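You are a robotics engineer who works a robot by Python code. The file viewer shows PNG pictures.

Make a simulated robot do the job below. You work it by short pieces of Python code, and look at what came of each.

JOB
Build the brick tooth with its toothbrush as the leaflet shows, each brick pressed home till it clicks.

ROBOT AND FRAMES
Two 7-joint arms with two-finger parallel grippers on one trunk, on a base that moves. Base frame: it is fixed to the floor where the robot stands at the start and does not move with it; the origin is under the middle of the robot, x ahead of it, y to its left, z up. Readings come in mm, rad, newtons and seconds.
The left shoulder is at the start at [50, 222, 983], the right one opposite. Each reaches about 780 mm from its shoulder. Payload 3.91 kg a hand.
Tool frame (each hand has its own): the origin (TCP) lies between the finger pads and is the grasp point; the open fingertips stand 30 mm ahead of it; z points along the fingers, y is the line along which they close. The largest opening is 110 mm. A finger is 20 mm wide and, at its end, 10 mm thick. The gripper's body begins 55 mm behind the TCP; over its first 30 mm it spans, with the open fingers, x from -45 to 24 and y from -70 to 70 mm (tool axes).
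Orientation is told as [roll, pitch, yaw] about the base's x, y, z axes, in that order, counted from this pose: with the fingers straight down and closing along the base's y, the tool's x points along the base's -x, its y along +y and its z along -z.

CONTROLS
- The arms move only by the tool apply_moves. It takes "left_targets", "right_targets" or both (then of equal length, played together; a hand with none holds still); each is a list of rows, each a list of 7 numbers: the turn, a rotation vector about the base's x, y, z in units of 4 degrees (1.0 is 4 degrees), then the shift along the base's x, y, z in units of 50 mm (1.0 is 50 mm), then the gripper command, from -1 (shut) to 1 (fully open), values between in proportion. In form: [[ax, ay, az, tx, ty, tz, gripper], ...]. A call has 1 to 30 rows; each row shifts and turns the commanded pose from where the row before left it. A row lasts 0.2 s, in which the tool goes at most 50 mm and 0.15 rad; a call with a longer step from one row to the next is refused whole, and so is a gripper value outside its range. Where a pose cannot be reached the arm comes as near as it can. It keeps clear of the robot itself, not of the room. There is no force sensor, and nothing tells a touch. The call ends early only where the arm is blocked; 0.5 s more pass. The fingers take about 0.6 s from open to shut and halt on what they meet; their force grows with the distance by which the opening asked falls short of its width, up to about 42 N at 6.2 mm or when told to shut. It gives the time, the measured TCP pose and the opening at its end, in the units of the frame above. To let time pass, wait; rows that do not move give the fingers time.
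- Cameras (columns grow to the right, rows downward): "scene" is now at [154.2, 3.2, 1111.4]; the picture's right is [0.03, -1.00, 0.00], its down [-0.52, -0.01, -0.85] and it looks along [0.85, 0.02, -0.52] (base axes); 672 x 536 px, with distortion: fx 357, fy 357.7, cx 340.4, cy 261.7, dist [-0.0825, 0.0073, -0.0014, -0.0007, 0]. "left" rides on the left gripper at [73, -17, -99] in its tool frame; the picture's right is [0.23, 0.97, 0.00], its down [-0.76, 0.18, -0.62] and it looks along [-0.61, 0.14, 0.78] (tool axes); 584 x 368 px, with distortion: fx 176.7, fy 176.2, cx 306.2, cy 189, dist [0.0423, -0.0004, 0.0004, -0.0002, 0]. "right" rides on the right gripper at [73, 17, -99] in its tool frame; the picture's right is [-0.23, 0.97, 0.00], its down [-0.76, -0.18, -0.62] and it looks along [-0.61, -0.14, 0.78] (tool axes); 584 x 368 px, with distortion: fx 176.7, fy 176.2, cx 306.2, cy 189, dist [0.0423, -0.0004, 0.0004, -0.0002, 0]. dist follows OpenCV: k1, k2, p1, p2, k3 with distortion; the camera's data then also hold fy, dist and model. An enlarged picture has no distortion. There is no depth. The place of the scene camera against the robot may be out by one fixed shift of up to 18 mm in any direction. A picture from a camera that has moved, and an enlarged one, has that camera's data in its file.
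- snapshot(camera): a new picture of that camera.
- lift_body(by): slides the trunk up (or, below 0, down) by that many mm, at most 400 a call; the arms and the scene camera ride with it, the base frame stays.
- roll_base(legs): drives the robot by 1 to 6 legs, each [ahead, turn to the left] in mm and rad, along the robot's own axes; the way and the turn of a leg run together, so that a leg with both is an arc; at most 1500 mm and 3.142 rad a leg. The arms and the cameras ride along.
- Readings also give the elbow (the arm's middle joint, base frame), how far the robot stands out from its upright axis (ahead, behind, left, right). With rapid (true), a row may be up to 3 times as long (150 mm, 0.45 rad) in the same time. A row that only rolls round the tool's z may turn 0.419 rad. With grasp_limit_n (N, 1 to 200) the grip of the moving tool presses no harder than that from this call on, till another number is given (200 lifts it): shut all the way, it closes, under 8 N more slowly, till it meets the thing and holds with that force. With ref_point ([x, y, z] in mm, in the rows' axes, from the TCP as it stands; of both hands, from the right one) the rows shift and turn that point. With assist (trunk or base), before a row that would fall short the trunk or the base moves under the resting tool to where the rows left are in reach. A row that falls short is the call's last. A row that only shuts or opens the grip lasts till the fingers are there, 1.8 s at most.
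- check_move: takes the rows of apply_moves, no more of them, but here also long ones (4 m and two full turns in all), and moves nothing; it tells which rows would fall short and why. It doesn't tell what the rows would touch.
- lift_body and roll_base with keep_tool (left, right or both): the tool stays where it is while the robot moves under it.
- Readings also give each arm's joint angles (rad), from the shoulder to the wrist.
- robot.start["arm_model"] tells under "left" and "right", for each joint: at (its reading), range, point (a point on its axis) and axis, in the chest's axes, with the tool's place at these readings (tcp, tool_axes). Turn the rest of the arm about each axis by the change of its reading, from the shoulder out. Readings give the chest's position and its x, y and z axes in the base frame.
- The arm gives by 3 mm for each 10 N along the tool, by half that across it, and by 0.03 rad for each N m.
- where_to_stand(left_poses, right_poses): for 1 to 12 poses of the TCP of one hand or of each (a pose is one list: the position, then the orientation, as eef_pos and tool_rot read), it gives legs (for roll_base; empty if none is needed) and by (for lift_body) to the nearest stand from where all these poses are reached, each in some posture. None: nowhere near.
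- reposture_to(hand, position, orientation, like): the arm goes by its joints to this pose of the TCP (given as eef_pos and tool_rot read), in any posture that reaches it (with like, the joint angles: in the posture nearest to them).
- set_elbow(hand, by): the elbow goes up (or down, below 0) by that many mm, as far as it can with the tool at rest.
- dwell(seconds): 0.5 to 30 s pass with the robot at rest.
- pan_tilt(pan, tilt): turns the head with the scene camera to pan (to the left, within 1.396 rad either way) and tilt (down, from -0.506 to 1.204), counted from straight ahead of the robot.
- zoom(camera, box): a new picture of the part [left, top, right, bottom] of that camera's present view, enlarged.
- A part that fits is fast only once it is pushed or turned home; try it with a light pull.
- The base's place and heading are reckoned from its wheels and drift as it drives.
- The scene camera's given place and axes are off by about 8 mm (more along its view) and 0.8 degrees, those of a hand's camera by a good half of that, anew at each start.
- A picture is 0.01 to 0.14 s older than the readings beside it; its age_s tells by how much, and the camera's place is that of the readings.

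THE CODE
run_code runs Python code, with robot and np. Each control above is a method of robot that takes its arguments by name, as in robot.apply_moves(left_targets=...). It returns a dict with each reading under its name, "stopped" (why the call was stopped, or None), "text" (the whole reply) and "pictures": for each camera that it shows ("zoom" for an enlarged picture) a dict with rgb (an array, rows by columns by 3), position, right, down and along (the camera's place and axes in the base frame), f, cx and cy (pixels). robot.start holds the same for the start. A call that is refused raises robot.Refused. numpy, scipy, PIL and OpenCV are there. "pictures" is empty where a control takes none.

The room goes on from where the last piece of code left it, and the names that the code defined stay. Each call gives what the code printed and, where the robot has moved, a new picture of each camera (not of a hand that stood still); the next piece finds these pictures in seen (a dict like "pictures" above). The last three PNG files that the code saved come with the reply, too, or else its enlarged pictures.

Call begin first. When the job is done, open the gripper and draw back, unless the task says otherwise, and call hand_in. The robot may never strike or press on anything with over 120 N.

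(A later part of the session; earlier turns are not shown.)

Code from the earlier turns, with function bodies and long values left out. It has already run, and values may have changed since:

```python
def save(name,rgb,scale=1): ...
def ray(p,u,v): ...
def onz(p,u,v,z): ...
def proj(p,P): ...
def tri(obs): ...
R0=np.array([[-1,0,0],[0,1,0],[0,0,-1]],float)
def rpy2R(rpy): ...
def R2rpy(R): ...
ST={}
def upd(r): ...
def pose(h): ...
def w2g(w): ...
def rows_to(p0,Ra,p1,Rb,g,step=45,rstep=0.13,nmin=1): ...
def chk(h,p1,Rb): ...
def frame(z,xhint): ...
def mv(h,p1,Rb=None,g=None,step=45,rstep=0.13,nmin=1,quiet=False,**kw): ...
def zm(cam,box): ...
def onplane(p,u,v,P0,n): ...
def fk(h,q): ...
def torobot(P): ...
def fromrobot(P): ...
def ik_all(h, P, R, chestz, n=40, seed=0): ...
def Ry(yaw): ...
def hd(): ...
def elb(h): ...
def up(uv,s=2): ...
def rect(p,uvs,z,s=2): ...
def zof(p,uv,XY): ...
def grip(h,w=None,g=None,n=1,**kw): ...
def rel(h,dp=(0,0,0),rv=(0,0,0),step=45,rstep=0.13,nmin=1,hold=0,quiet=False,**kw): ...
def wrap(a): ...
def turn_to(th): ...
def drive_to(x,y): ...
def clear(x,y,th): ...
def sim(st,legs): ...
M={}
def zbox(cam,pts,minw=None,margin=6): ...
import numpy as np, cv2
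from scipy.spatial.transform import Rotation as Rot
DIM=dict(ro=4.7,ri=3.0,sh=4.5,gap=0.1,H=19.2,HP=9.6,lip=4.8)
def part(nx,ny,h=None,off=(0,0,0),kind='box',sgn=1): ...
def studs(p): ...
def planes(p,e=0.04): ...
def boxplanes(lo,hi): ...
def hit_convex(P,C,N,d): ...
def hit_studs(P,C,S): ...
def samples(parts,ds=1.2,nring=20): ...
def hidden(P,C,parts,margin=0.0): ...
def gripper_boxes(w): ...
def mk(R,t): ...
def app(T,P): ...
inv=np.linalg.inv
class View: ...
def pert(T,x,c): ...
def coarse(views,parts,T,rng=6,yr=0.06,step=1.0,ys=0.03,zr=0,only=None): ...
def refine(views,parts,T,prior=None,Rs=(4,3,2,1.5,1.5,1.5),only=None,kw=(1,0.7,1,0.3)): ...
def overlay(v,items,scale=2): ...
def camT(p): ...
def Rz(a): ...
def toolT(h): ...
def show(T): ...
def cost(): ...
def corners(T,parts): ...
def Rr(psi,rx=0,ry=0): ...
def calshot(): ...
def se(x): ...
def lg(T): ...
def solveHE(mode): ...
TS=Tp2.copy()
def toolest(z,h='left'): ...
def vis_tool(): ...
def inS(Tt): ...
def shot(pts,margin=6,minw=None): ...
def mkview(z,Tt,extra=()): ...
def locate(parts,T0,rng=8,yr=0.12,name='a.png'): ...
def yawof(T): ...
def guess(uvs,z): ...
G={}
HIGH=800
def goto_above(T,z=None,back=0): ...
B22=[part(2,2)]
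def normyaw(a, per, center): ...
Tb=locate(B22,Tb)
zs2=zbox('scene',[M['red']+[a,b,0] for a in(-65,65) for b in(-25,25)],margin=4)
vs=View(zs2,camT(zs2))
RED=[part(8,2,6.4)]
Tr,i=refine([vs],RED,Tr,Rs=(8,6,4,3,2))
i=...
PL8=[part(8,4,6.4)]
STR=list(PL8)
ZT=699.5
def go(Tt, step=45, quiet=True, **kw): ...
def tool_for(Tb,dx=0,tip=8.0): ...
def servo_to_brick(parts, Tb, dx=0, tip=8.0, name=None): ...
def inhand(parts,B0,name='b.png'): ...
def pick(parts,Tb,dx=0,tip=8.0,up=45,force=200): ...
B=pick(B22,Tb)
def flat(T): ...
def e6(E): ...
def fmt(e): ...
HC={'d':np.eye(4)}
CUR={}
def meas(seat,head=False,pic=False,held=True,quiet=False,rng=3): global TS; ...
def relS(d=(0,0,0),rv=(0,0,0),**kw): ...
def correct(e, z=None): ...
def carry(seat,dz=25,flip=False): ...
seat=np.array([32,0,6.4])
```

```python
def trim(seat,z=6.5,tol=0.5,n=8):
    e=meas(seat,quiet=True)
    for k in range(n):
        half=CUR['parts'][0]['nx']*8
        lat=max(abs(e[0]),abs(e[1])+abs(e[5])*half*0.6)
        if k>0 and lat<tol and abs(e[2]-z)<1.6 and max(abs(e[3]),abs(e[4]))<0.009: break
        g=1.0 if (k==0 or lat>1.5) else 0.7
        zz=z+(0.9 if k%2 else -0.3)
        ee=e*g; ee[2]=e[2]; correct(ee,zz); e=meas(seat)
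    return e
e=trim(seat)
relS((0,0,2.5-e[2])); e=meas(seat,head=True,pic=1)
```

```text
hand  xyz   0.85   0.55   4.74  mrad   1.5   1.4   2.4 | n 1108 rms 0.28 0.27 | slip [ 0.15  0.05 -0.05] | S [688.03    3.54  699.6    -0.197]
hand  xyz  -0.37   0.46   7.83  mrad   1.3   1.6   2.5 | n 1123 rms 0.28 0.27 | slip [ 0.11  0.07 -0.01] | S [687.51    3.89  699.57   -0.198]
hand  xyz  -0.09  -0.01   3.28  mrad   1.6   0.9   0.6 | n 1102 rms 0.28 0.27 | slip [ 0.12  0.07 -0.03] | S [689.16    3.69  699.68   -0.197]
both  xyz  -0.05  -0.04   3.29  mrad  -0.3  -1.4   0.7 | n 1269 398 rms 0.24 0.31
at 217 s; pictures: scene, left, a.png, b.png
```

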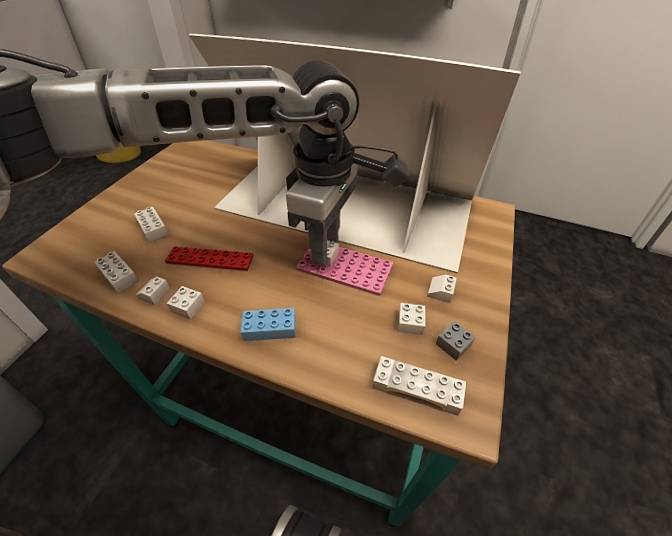

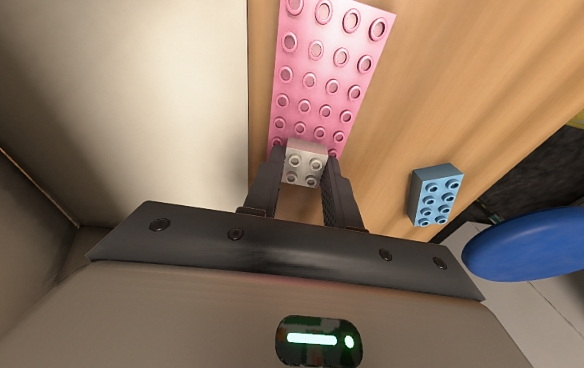

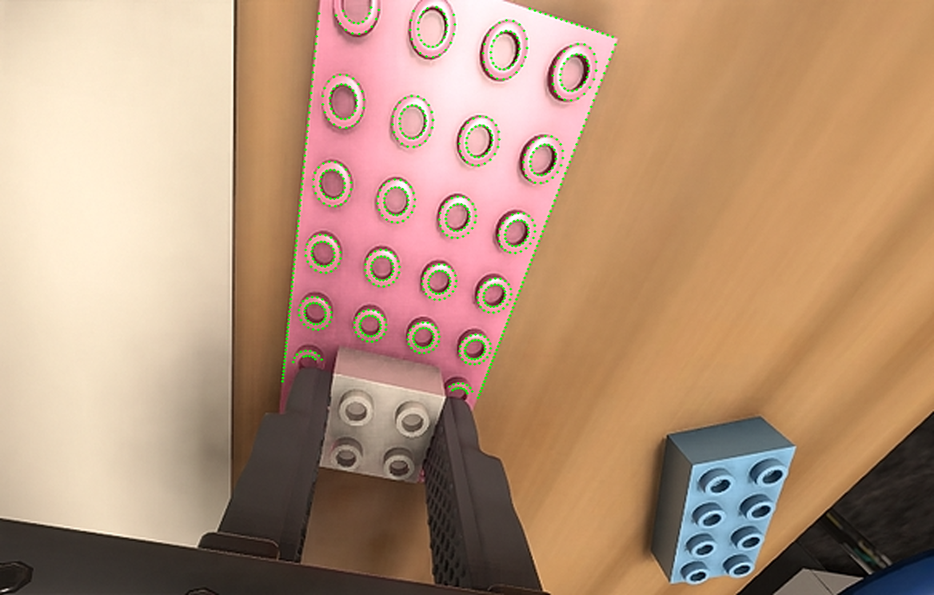

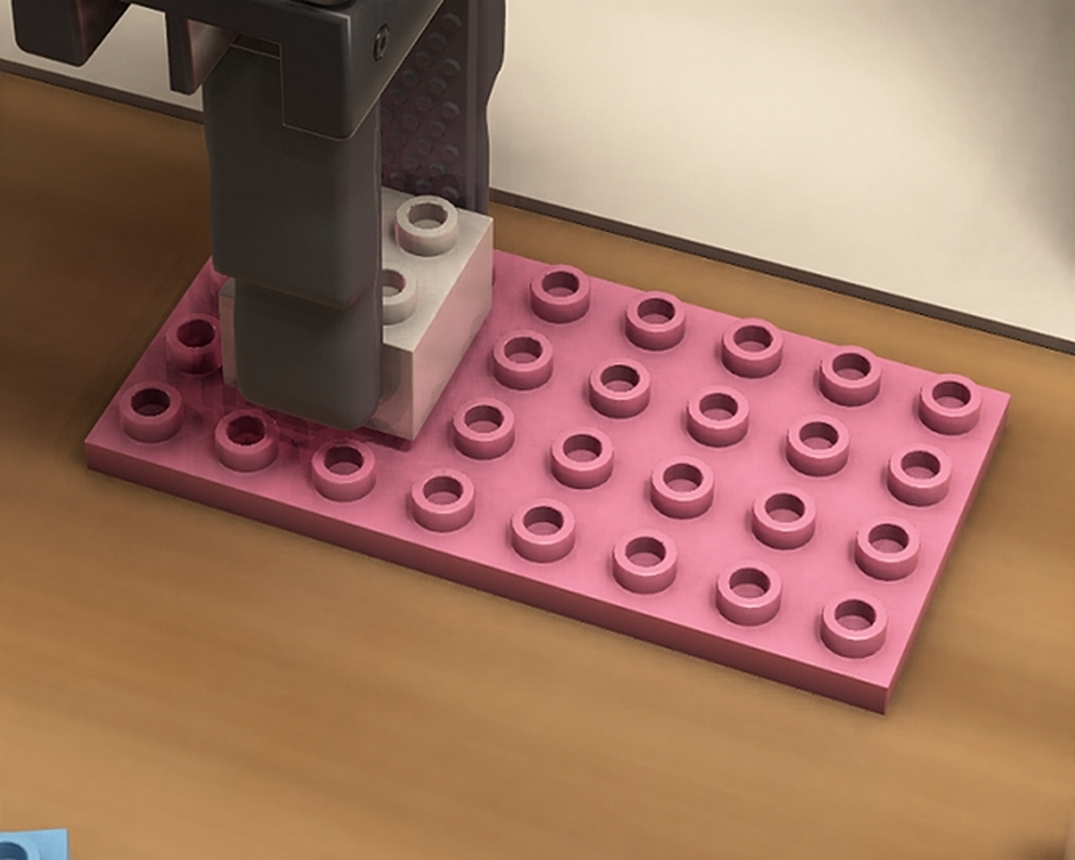

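```python
zc=2.5
for k in range(5):
    r=relS((0,0,-2)); zc-=2; print('cmd',zc,r['stopped'],end=' '); e=meas(seat)
    if r['stopped']: break
e=meas(seat,head=True,pic=1)
```

```text
cmd 0.5 None hand  xyz  -0.11  -0.03   3.11  mrad   0.9  -0.1   0.4 | n 1102 rms 0.28 0.27 | slip [ 0.11  0.07 -0.01] | S [689.14    3.72  699.66   -0.197]
cmd -1.5 None hand  xyz  -0.13  -0.03   2.87  mrad   0.3  -0.3   0.5 | n 1111 rms 0.28 0.29 | slip [ 0.13  0.08 -0.03] | S [687.54    3.3   699.83   -0.197]
cmd -3.5 None hand  xyz  -0.20  -0.08   0.92  mrad  -0.2  -3.7  -0.0 | n 1133 rms 0.29 0.26 | slip [ 0.2   0.05 -0.1 ] | S [688.01    3.65  700.17   -0.196]
cmd -5.5 None hand  xyz  -0.16  -0.04   0.38  mrad  -1.3  -4.0   0.2 | n 1134 rms 0.30 0.26 | slip [ 0.15  0.07 -0.06] | S [687.99    3.59  700.15   -0.196]
cmd -7.5 None hand  xyz  -0.15  -0.05   0.32  mrad  -0.8  -2.5  -0.3 | n 1134 rms 0.30 0.26 | slip [ 0.14  0.08 -0.02] | S [688.52    3.6   699.26   -0.196]
hand  xyz  -0.17  -0.04   0.34  mrad  -1.4  -2.8  -0.4 | n 1132 rms 0.30 0.26 | slip [ 0.14  0.08 -0.03] | S [688.53    3.59  699.25   -0.195]
both  xyz  -0.03  -0.04   0.19  mrad  -3.2  -5.2  -0.6 | n 1258 362 rms 0.24 0.28
at 219 s; pictures: scene, left, a.png, b.png
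```

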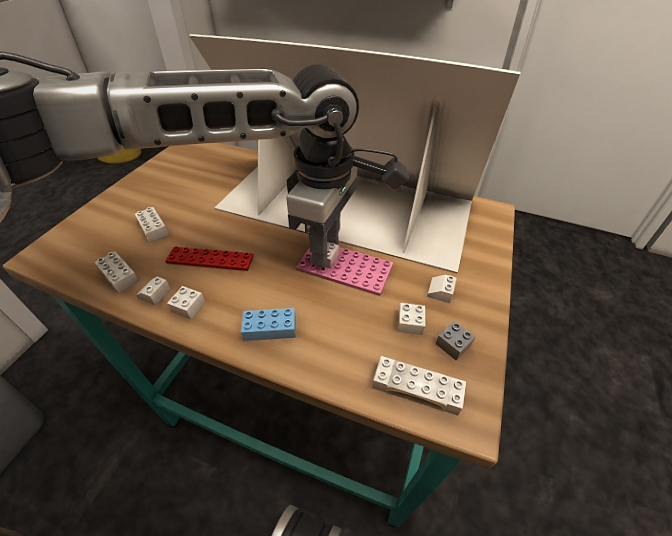

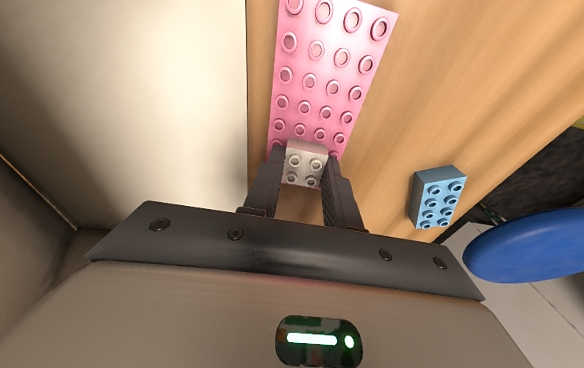

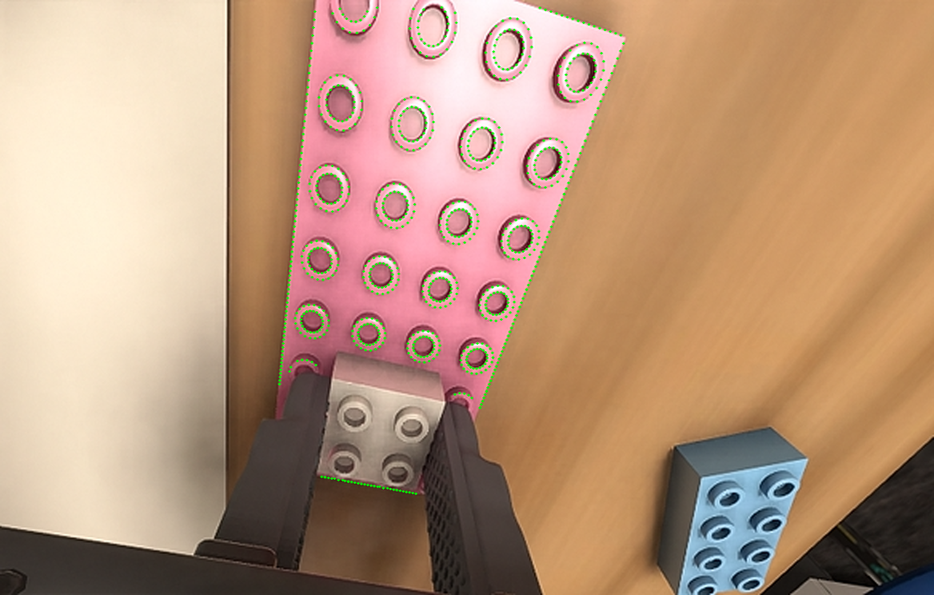

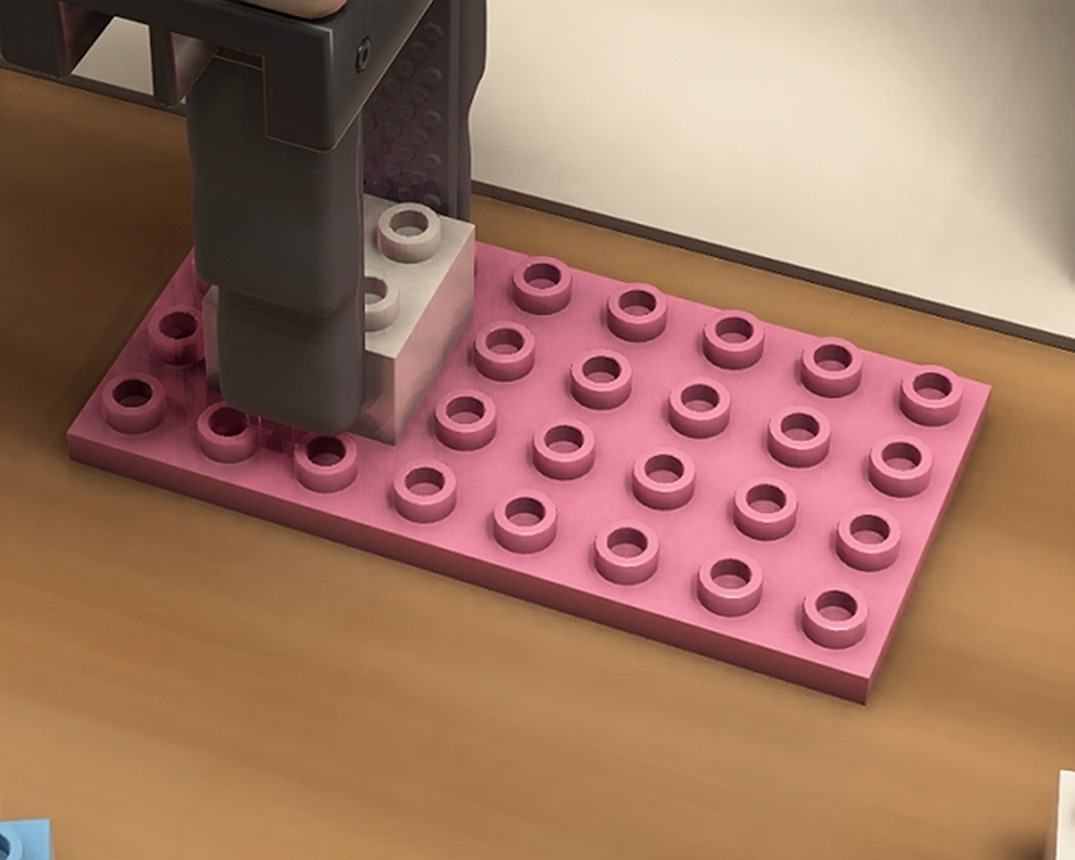

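```python
r=relS((0,0,-3.5),hold=2); zc-=3.5; print('cmd',zc,r['stopped'],end=' '); e=meas(seat,head=True)
r=relS((0,0,-zc+4),step=5); zc=4; print('cmd',zc,r['stopped'],end=' '); e=meas(seat,head=True,pic=1,rng=4.5)
```

```text
cmd -11.0 None hand  xyz  -0.16  -0.05   0.31  mrad  -1.6  -0.3  -0.5 | n 1119 rms 0.29 0.25 | slip [ 0.15  0.09 -0.02] | S [688.01    4.5   699.35   -0.196]
both  xyz  -0.04  -0.04   0.17  mrad  -3.0  -2.6  -0.4 | n 1257 365 rms 0.24 0.28
cmd 4 None hand  xyz  -0.17   0.39   4.64  mrad  13.5 -17.6   1.2 | n 971 rms 0.43 0.26 | slip [ 0.16  0.06 -0.05] | S [687.93    2.66  700.01   -0.197]
both  xyz  -0.06   0.39   4.51  mrad  11.6 -18.8   1.4 | n 1279 339 rms 0.24 0.28
at 221 s; pictures: scene, left, a.png, b.png
```

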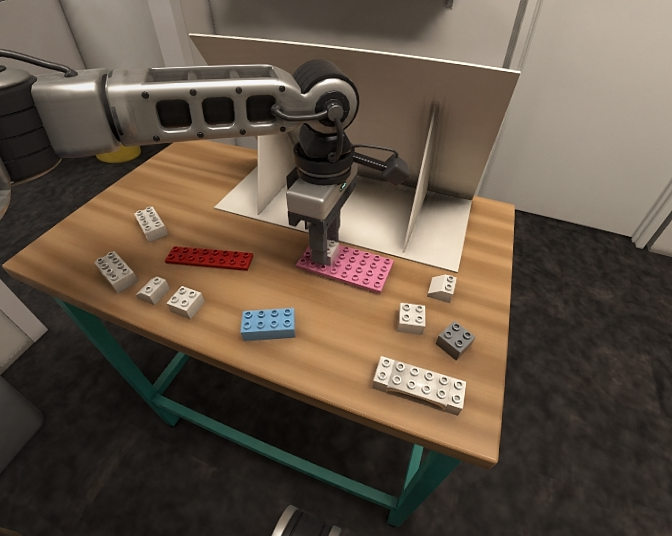

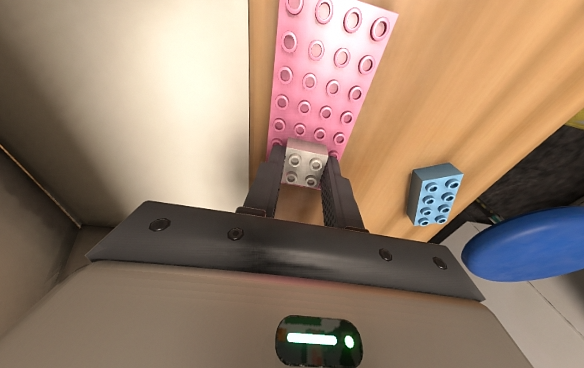

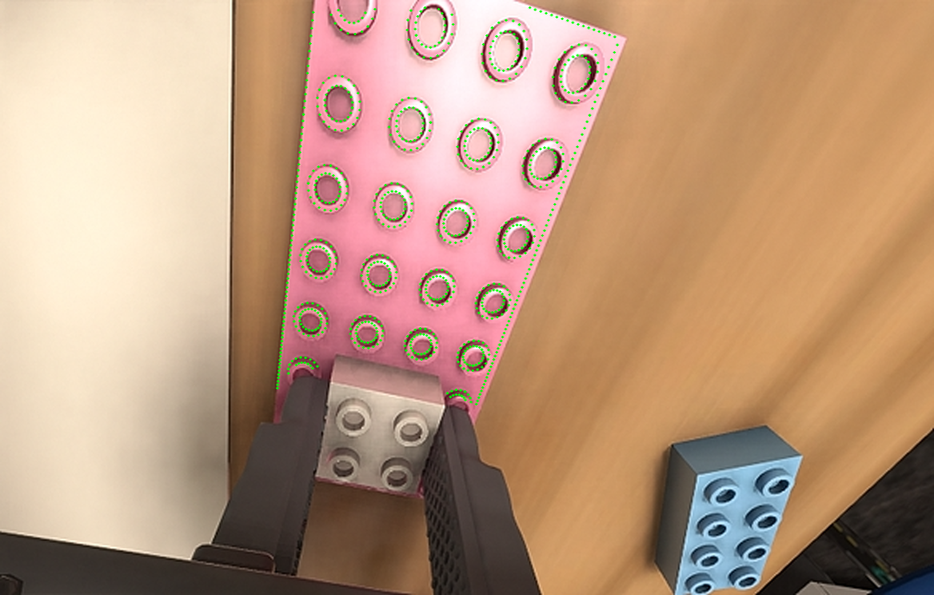

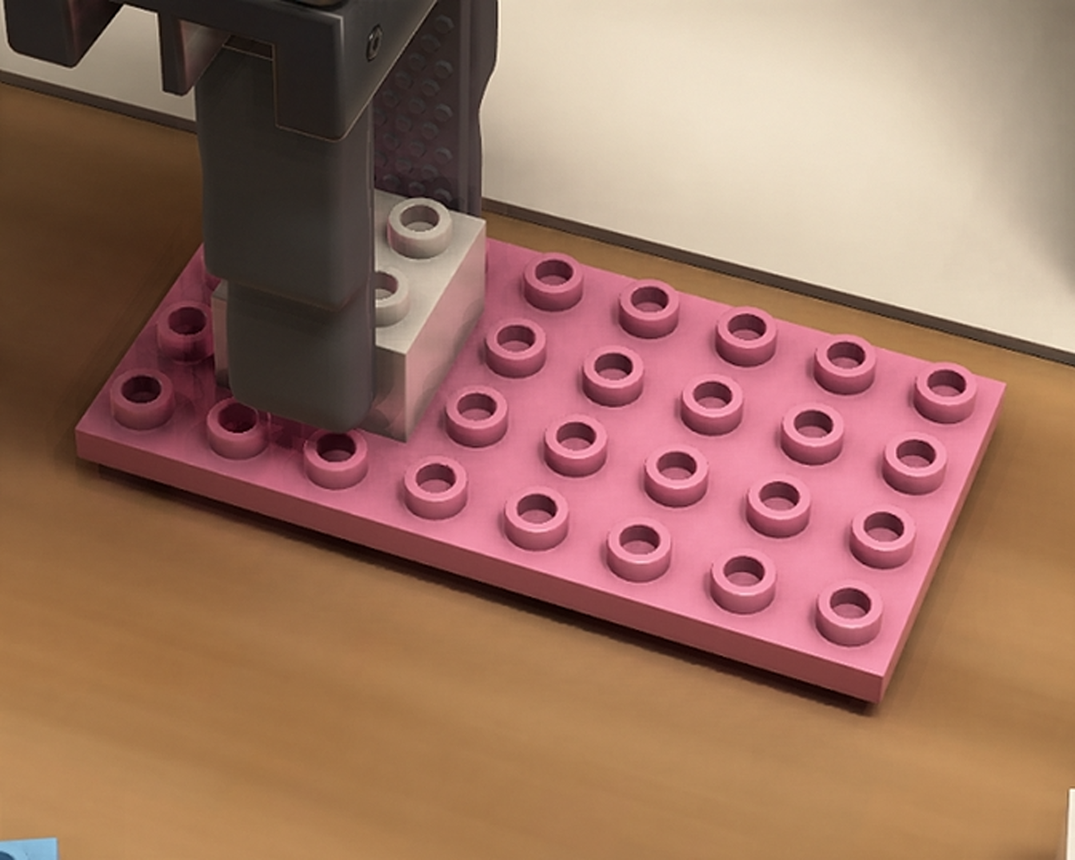

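```python
relS((0,0,4)); relS((0,30,0),step=10)
TS=TS@mk(np.eye(3),[0,30,0])
relS((0,0,-9.5),step=3)
e=meas(seat,head=True)
relS((0,0,1.2))
grip('left',w=42); relS((0,0,40),step=20)
STR=PL8+[part(2,2,off=seat)]
def survey(pic=True):
    global TS
    z1=shot(corners(TS,STR),margin=4); Tt=toolest(z1); v=mkview(z1,Tt)
    T=coarse([v],STR,TS,rng=3,yr=0.015,ys=0.015); T,i=refine([v],STR,T); TS=flat(T)
    print('S',show(T),'n',i['n'],'rms %.2f'%i['rms'])
    if pic: save('a.png',overlay(v,[(T,STR,(0,255,0))]),0.8)
    return T,Tt
survey();
```

```text
hand  xyz  -0.11  -0.05   0.28  mrad  -1.3  -1.2  -0.1 | n 1133 rms 0.29 0.25 | slip [ 0.13  0.08 -0.01] | S [693.24   34.01  699.91   -0.196]
both  xyz  -0.03  -0.06   0.21  mrad  -3.1  -3.5  -0.6 | n 1284 372 rms 0.24 0.29
grip 42.2 [723.5, 28.4, 744.1] None
S [693.53   34.83  699.1     0.003  -0.004  -0.198] n 1617 rms 0.23
at 226 s; pictures: scene, left, a.png
```

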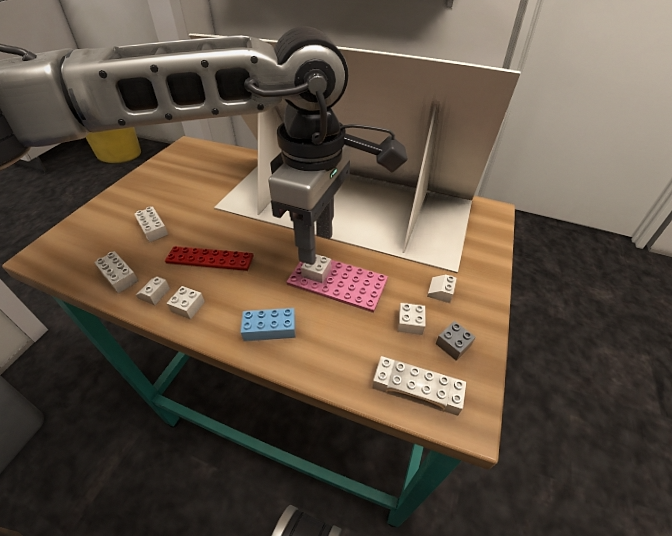

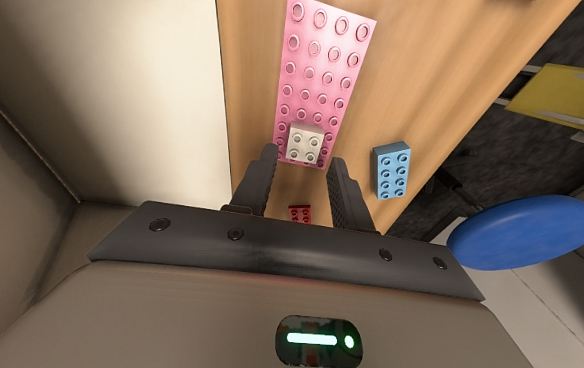

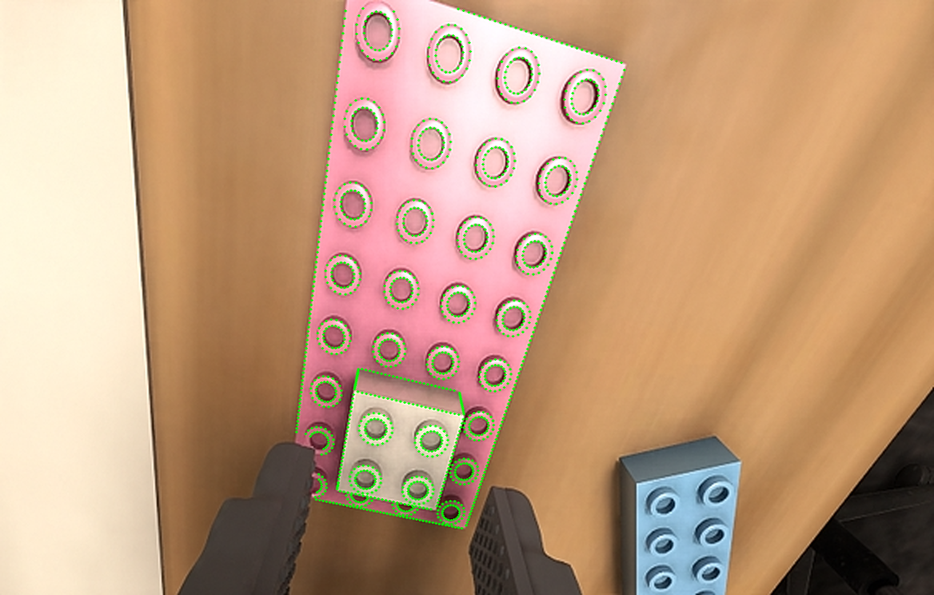

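```python
def init(nm,per,center): return mk(Rz(normyaw(G[nm],per,center)),[M[nm][0]+3,M[nm][1]-5,ZT])
def travel(T,z=None,back=0):
    z=z or HIGH; p=pose('left')[0]; top=ZT+max(q['off'][2]+q['h'] for q in STR)+4.5
    zc=max(z,top+30+30,p[2])
    if zc>p[2]+1: rel('left',[0,0,zc-p[2]],quiet=True)
    tgt=app(T,[-back,0,0])
    go(mk(Ry(yawof(T)),[*tgt[:2],zc]))
    if zc>z+1: go(mk(Ry(yawof(T)),[*tgt[:2],z]),step=30)
    elb('left')
Tb=init('c22',np.pi/2,1.57); print(yawof(Tb)-hd())
grip('left',w=52); travel(Tb)
Tb=locate(B22,Tb)
```

```text
1.885987784262487
grip 52.2 [723.0, 28.7, 784.2] None
  elbow(robot) [323. 331. 977.] q [ 1.53  0.45 -1.51  1.77 -1.6   1.62  0.06] chest z 987.5
found [588.47   84.11  700.03   -0.     -0.      0.032] n 353 rms 0.18
at 228 s; pictures: scene, left, a.png
```

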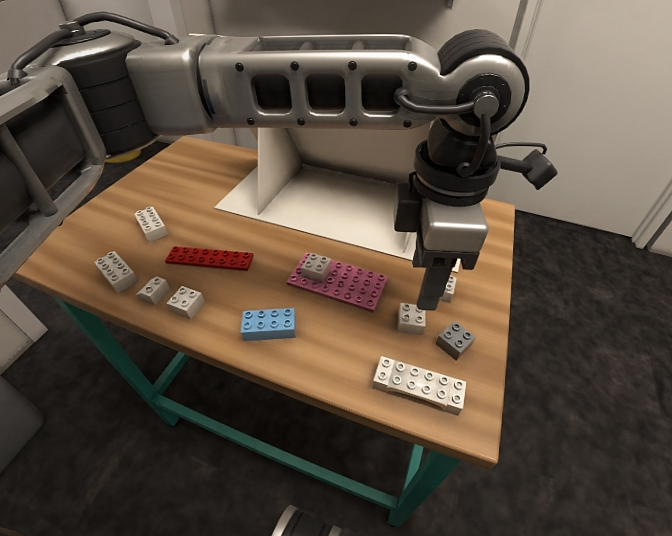

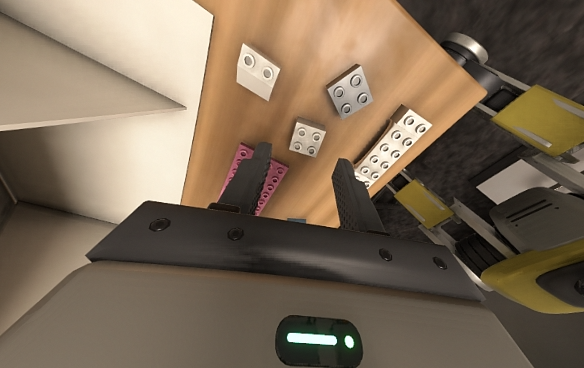

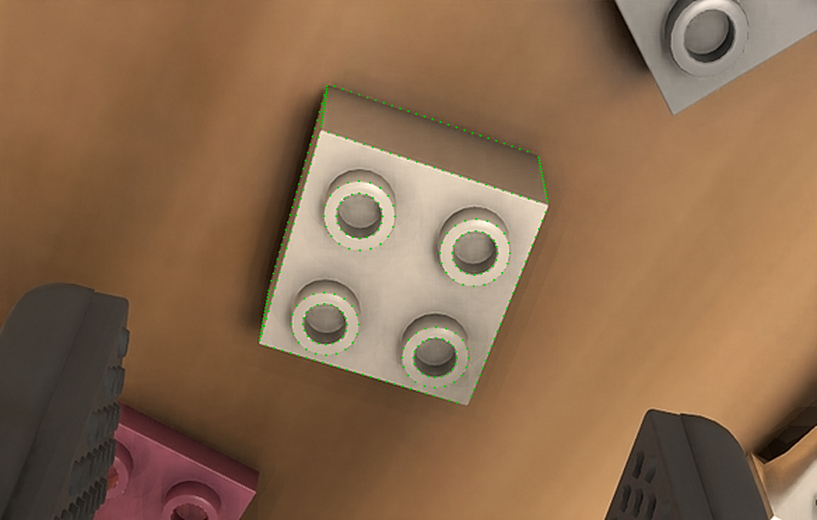

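```python
B=pick(B22,Tb,up=55); B[:3,:3]=R0; CUR.update(parts=B22,B=B)
seat=np.array([-32,0,6.4])
carry(seat,dz=22)
e=meas(seat,head=True)
e=trim(seat)
e=meas(seat,head=True,pic=1)
```

```text
brick [588.58   84.56  699.34   -0.      0.001   0.032] rms 0.22 to go [ -0.37   0.23 -23.36] [-0.002 -0.008  0.   ]
left [587.0, 83.8, 737.2] [0.005, -0.002, 0.032] w 52.2
brick [588.23   84.54  700.59   -0.001   0.      0.03 ] rms 0.23 to go [0.44 0.52 1.07] [-0.004  0.001 -0.001]
grip 30.9 [589.1, 84.0, 735.6] None
grip 30.2 [589.1, 84.0, 735.6] None
left [591.1, 83.4, 791.3] [-0.002, 0.0, 0.031] w 30.2
in hand [ 0.17  0.01 36.82] [-1.3  3.8 -2.5] n 264 rms 0.28 sd [0.164 0.068 0.245 0.006 0.005 0.004]
  elbow(robot) [291. 388. 965.] q [ 1.47  0.68 -1.55  1.77 -1.66  1.55 -0.48] chest z 988.0
hand  xyz  -0.62   2.23  22.44  mrad  -2.9   1.7  -4.7 | n 956 rms 0.21 0.26 | slip [-0.09 -0.03  0.02] | S [694.51   33.81  699.82   -0.195]
both  xyz  -0.54   2.27  22.34  mrad  -1.9   0.9  -3.6 | n 1181 378 rms 0.27 0.25
hand  xyz   0.92   0.46   5.39  mrad  -3.2   1.6   4.9 | n 843 rms 0.24 0.27 | slip [-0.08 -0.03 -0.01] | S [692.96   34.12  699.69   -0.197]
hand  xyz  -0.15   0.37   7.29  mrad   6.3   4.9   5.0 | n 851 rms 0.22 0.27 | slip [-0.08 -0.03  0.01] | S [693.89   32.87  699.91   -0.195]
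hand  xyz  -0.14   0.38   7.28  mrad   5.9   5.2   5.1 | n 848 rms 0.23 0.27 | slip [-0.08 -0.03  0.01] | S [693.88   32.86  699.92   -0.195]
both  xyz  -0.06   0.43   7.19  mrad   7.3   4.2   6.4 | n 976 372 rms 0.26 0.25
at 237 s; pictures: scene, left, a.png, b.png
```

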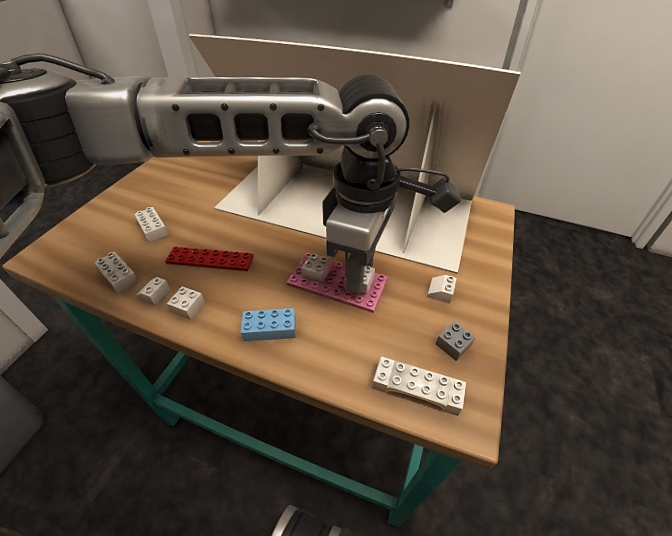

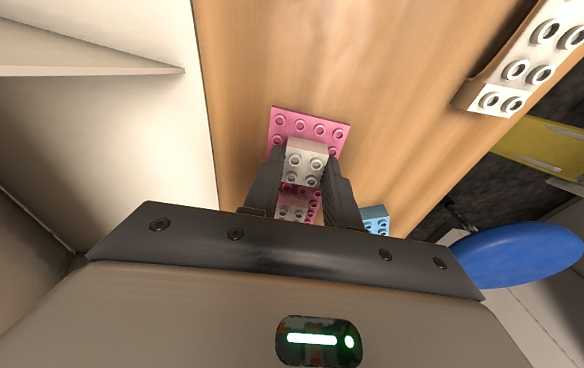

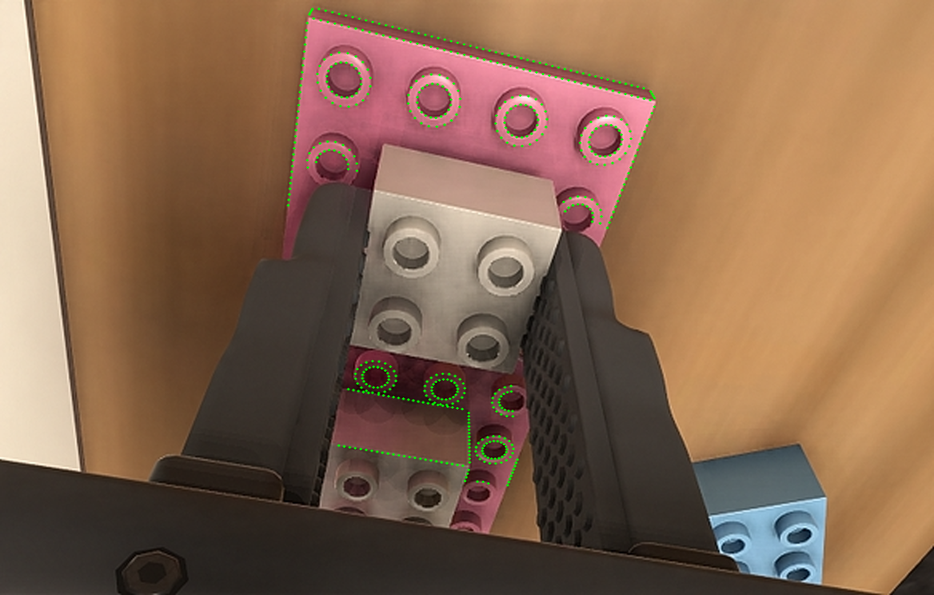

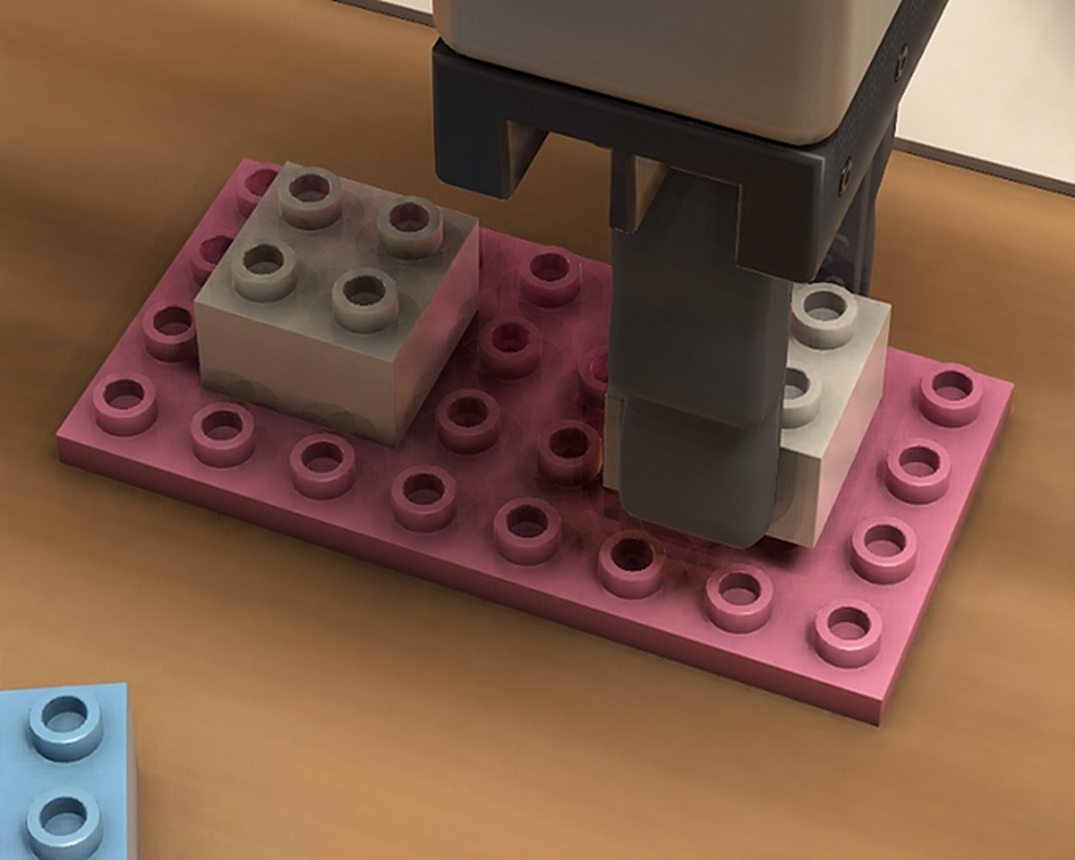

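```python
def engage(seat,e):
    relS((-0.5*e[0],-0.5*e[1],2.3-e[2])); CUR['zc']=0; CUR['cmd']=2.3
    e=meas(seat,head=True); return e
def entered(e): return e[2]<3.9 and np.hypot(e[0],e[1])<0.7
def press(seat,to,step=2.5,stop_at=None):
    while CUR['cmd']>to+1e-6:
        d=min(step,CUR['cmd']-to); r=relS((0,0,-d)); CUR['cmd']-=d
        print('cmd %.1f'%CUR['cmd'],r['stopped'] or '',end=' '); e=meas(seat)
        if r['stopped'] or np.hypot(e[0],e[1])>1.0 or abs(CUR['Bm'][2,3]-CUR['B'][2,3])>2.5: print('HALT'); break
        if stop_at is not None and e[2]<stop_at: break
    return e
e=engage(seat,e)
if entered(e):
    e=press(seat,-11); e=meas(seat,head=True,pic=1)
```

```text
hand  xyz  -0.17  -0.96   4.31  mrad   5.7   4.7   5.5 | n 832 rms 0.22 0.26 | slip [-0.08 -0.03 -0.02] | S [693.32   33.79  699.43   -0.197]
both  xyz  -0.06  -0.90   4.18  mrad   6.9   3.7   6.7 | n 908 370 rms 0.26 0.25
at 238 s; pictures: scene, left, 474_zoom.png, 476_zoom.png, 478_zoom.png
```

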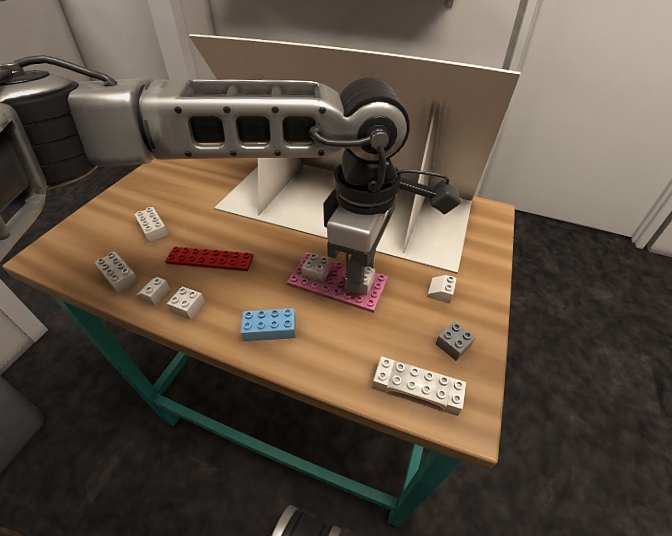

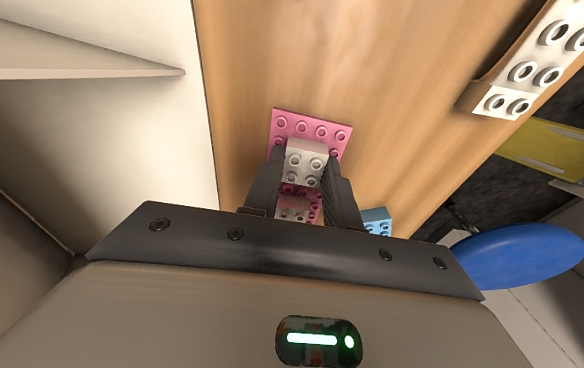

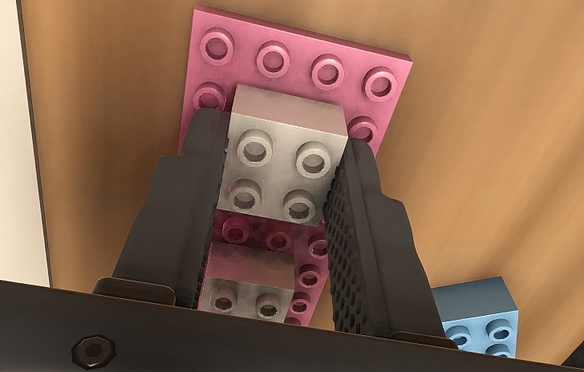

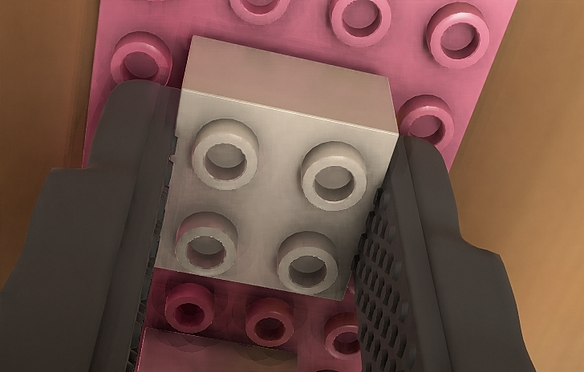

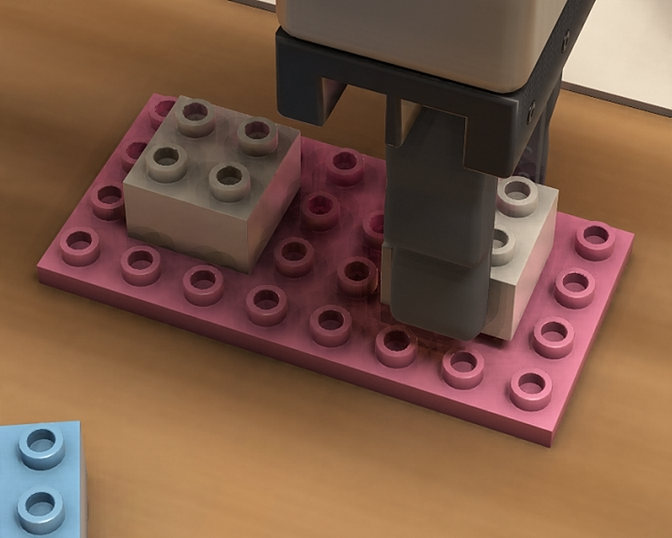

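```python
relS((0.1,1.1,0.3),rv=(-0.004,-0.003,-0.004)); CUR['cmd']+=0.3; e=meas(seat)
```

```text
hand  xyz  -0.27  -0.88   4.26  mrad   4.2  -2.6  -2.5 | n 875 rms 0.25 0.27 | slip [-0.07 -0.04 -0.02] | S [693.69   34.15  699.36   -0.196]
at 238 s; pictures: scene, 482_zoom.png, 484_zoom.png
```

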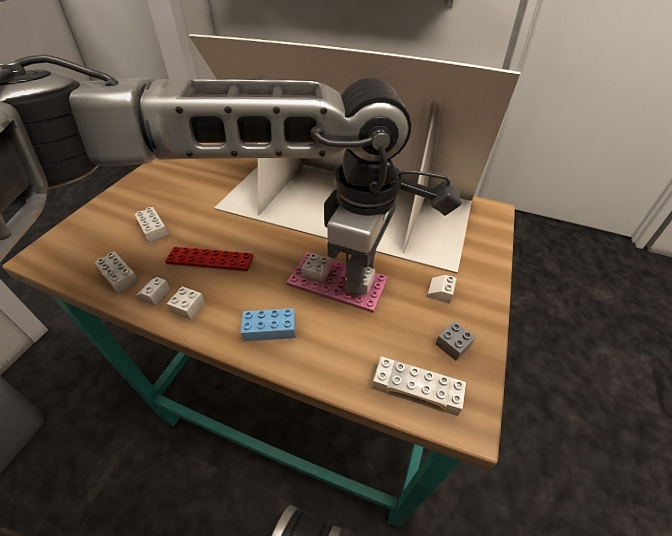

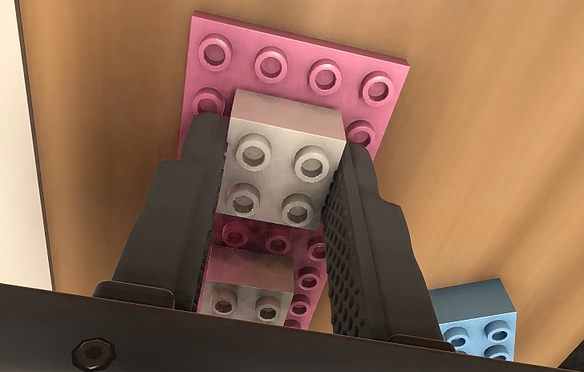

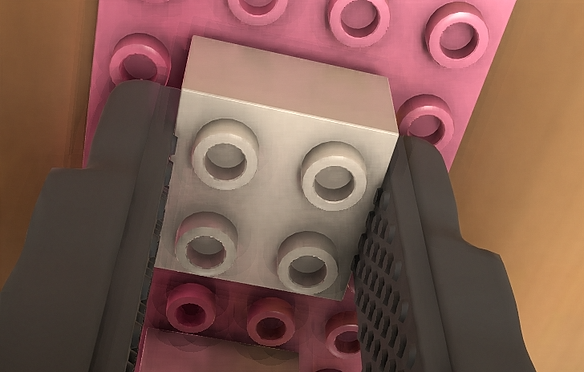

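```python
def land(seat,e,n=8,zland=2.4):
    # e: last measurement made in free air; running mean of the command's offset
    m=e.copy(); k=1; zc=e[2]
    arm=lambda:CUR['E'][:3,3]-CUR['tool'][:3,3]
    def step(z):
        nonlocal zc,m
        rv=-m[3:]; d=-m[:3]-np.cross(rv,arm()); d[2]=z-zc; relS(d,rv,step=10); zc=z; m[:]=0
    for t in range(n):
        for z in ((6.3,7.6) if t==0 else (6.5,)):
            step(z); e=meas(seat); k+=1; g=max(1/k,0.3); m+=g*e; zc+=g*(e[2]-zc)
        step(zland); e=meas(seat); CUR['cmd']=zc
        if entered(e): print('entered'); return e
        k+=1; m[:2]+=max(1/k,0.3)*e[:2]
    return e
relS((0,0,4)); e=meas(seat)
e=land(seat,e)
if entered(e):
    e=press(seat,-11); e=meas(seat,head=True,pic=1)
```

```text
hand  xyz  -1.08   1.00   6.22  mrad   4.1  -2.4  -2.0 | n 845 rms 0.23 0.27 | slip [-0.09 -0.01 -0.01] | S [693.65   34.44  700.17   -0.196]
hand  xyz   0.54  -0.40   7.29  mrad  -3.3   1.0  -1.7 | n 866 rms 0.22 0.28 | slip [-0.1  -0.03  0.04] | S [693.9    34.15  700.14   -0.196]
hand  xyz   0.61  -0.28   7.26  mrad  -2.7   0.7  -1.7 | n 866 rms 0.23 0.26 | slip [-0.1  -0.03  0.01] | S [693.9    34.15  700.12   -0.196]
hand  xyz  -0.06  -0.11   3.57  mrad  -3.1   0.8  -3.5 | n 820 rms 0.23 0.27 | slip [-0.08 -0.02 -0.01] | S [693.26   33.6   699.6    -0.195]
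entered
cmd -0.1  hand  xyz  -0.05  -0.12   3.41  mrad  -5.4   3.7  -3.5 | n 834 rms 0.23 0.26 | slip [-0.09 -0.03  0.  ] | S [694.14   32.8   699.3    -0.195]
cmd -2.6  hand  xyz  -0.07  -0.12   2.96  mrad  -6.7   4.0  -3.9 | n 826 rms 0.24 0.26 | slip [-0.07 -0.02 -0.02] | S [694.21   32.92  699.79   -0.195]
cmd -5.1  hand  xyz  -0.08  -0.15   0.30  mrad  -4.7   4.8  -3.1 | n 803 rms 0.25 0.25 | slip [-0.06 -0.03 -0.03] | S [693.01   33.1   700.29   -0.196]
cmd -7.6  hand  xyz  -0.09  -0.15   0.28  mrad  -5.4   3.1  -3.4 | n 797 rms 0.24 0.23 | slip [-0.07 -0.04 -0.03] | S [692.99   33.08  700.27   -0.195]
cmd -10.1  hand  xyz  -0.08  -0.14   0.22  mrad  -4.4   1.9  -3.1 | n 801 rms 0.24 0.26 | slip [-0.07 -0.03 -0.03] | S [693.03   33.05  700.27   -0.195]
cmd -11.0  hand  xyz  -0.07  -0.14   0.22  mrad  -4.3   1.9  -3.2 | n 801 rms 0.24 0.25 | slip [-0.07 -0.03 -0.03] | S [693.01   33.02  700.31   -0.196]
hand  xyz  -0.07  -0.14   0.21  mrad  -4.3   1.9  -3.2 | n 802 rms 0.24 0.26 | slip [-0.07 -0.03 -0.03] | S [693.01   33.02  700.31   -0.196]
both  xyz   0.03  -0.09   0.08  mrad  -2.8   0.8  -2.0 | n 872 343 rms 0.26 0.24
at 243 s; pictures: scene, left, a.png, b.png
```

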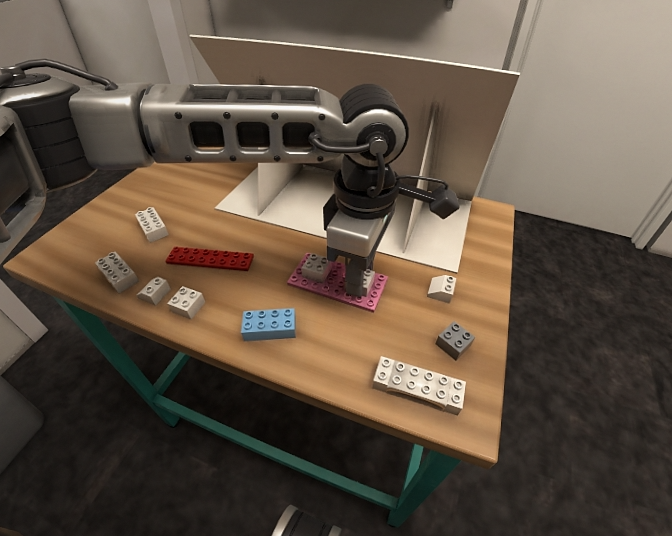

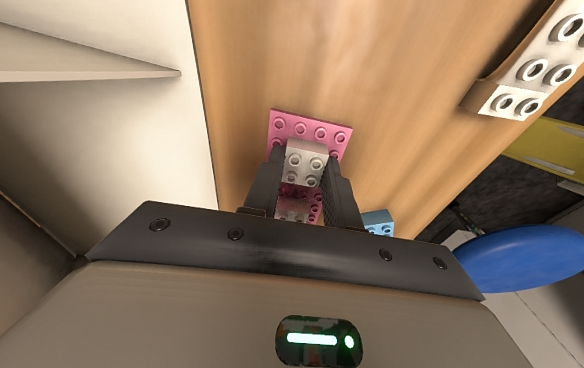

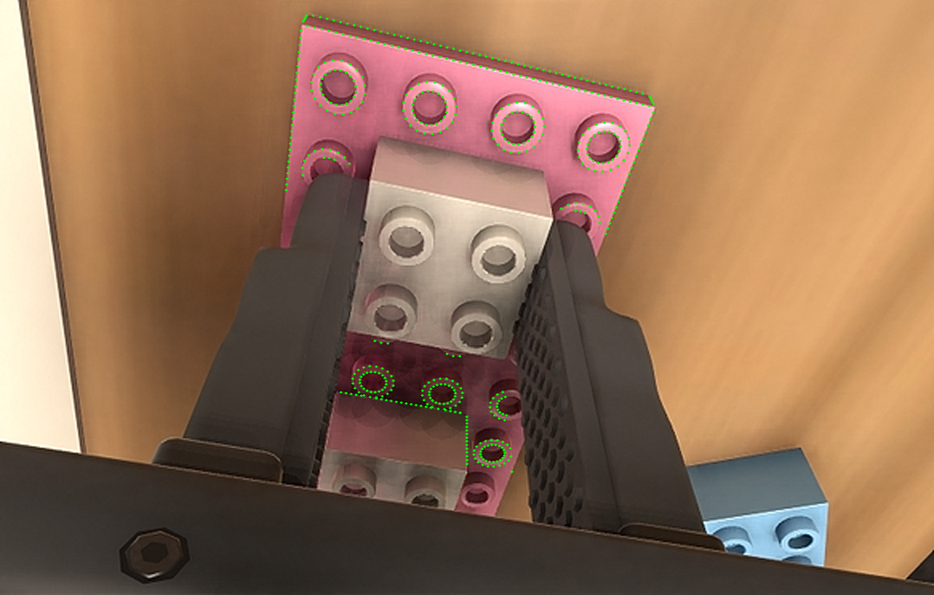

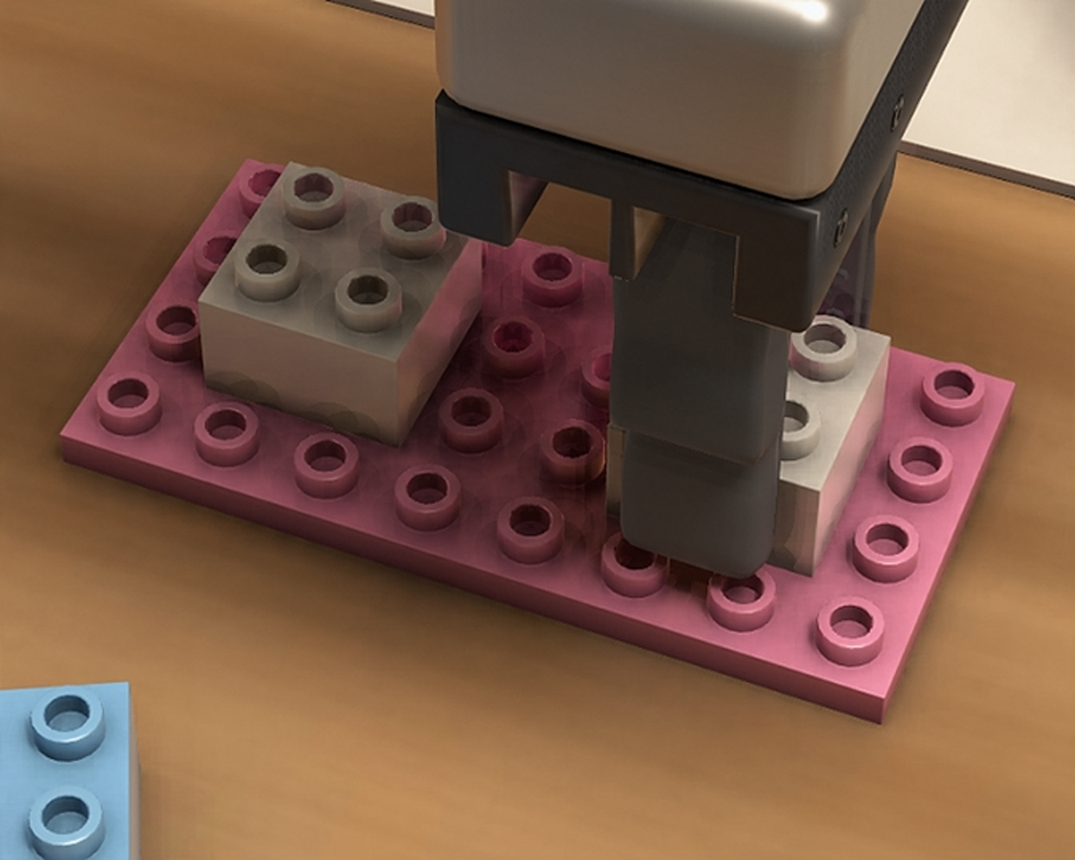

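```python
def pulltest(seat,h=3.0):
    r=relS((0,0,h-CUR['cmd']),step=6); CUR['cmd']=h
    parts,B=CUR['parts'],CUR['Bm']
    z1=shot(corners(TS,STR),margin=4); Tt=toolest(z1); Tb=Tt@B
    v1=mkview(z1,Tt,[(Tb,'parts',parts)]); out=[]
    for nm,T0 in (('came along',Tb@inv(CUR['E'])),('stayed',TS)):
        T=coarse([v1],STR,T0,rng=1,step=0.5,yr=0); T,i=refine([v1],STR,T,Rs=(4,3,2,1.5,1.5))
        e=e6(inv(T)@Tb); e[:3]-=seat
        print('  if',nm,':',fmt(e),'rms %.2f'%i['rms'],'n',i['n'],'plate z %.1f'%(T[2,3]-ZT))
def finish(seat,newpart,up=45):
    global STR
    relS((0,0,-1.0-CUR['cmd']),step=3); CUR['cmd']=-1
    grip('left',w=42); relS((0,0,up),step=20)
    q=dict(newpart); q['off']=np.array(seat,float); STR=STR+[q]
pulltest(seat); finish(seat,B22[0]); survey()
ARCH=[part(6,2,kind='arch')]
Tb=init('arch',np.pi,1.57); print(yawof(Tb)-hd())
grip('left',w=52); travel(Tb)
Tb=locate(ARCH,Tb,name='b.png')
```

```text
if came along : xyz  -0.09  -0.09   0.37  mrad  -3.5   2.5  -3.1 rms 0.19 n 520 plate z 4.0
  if stayed : xyz  -1.10   0.14   3.51  mrad  41.3  11.8   2.9 rms 0.43 n 465 plate z 1.1
grip 42.3 [662.8, 39.3, 741.6] None
S [693.62   33.62  699.66    0.004   0.002  -0.195] n 1581 rms 0.20
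1.5945542052731154
grip 52.5 [663.5, 41.3, 786.9] None
  elbow(robot) [331. 315. 976.] q [ 1.52  0.4  -1.52  2.04 -1.59  1.63  0.09] chest z 990.1
found [576.16  172.75  699.96    0.      0.001  -0.158] n 738 rms 0.21
at 249 s; pictures: scene, left, a.png, b.png
```

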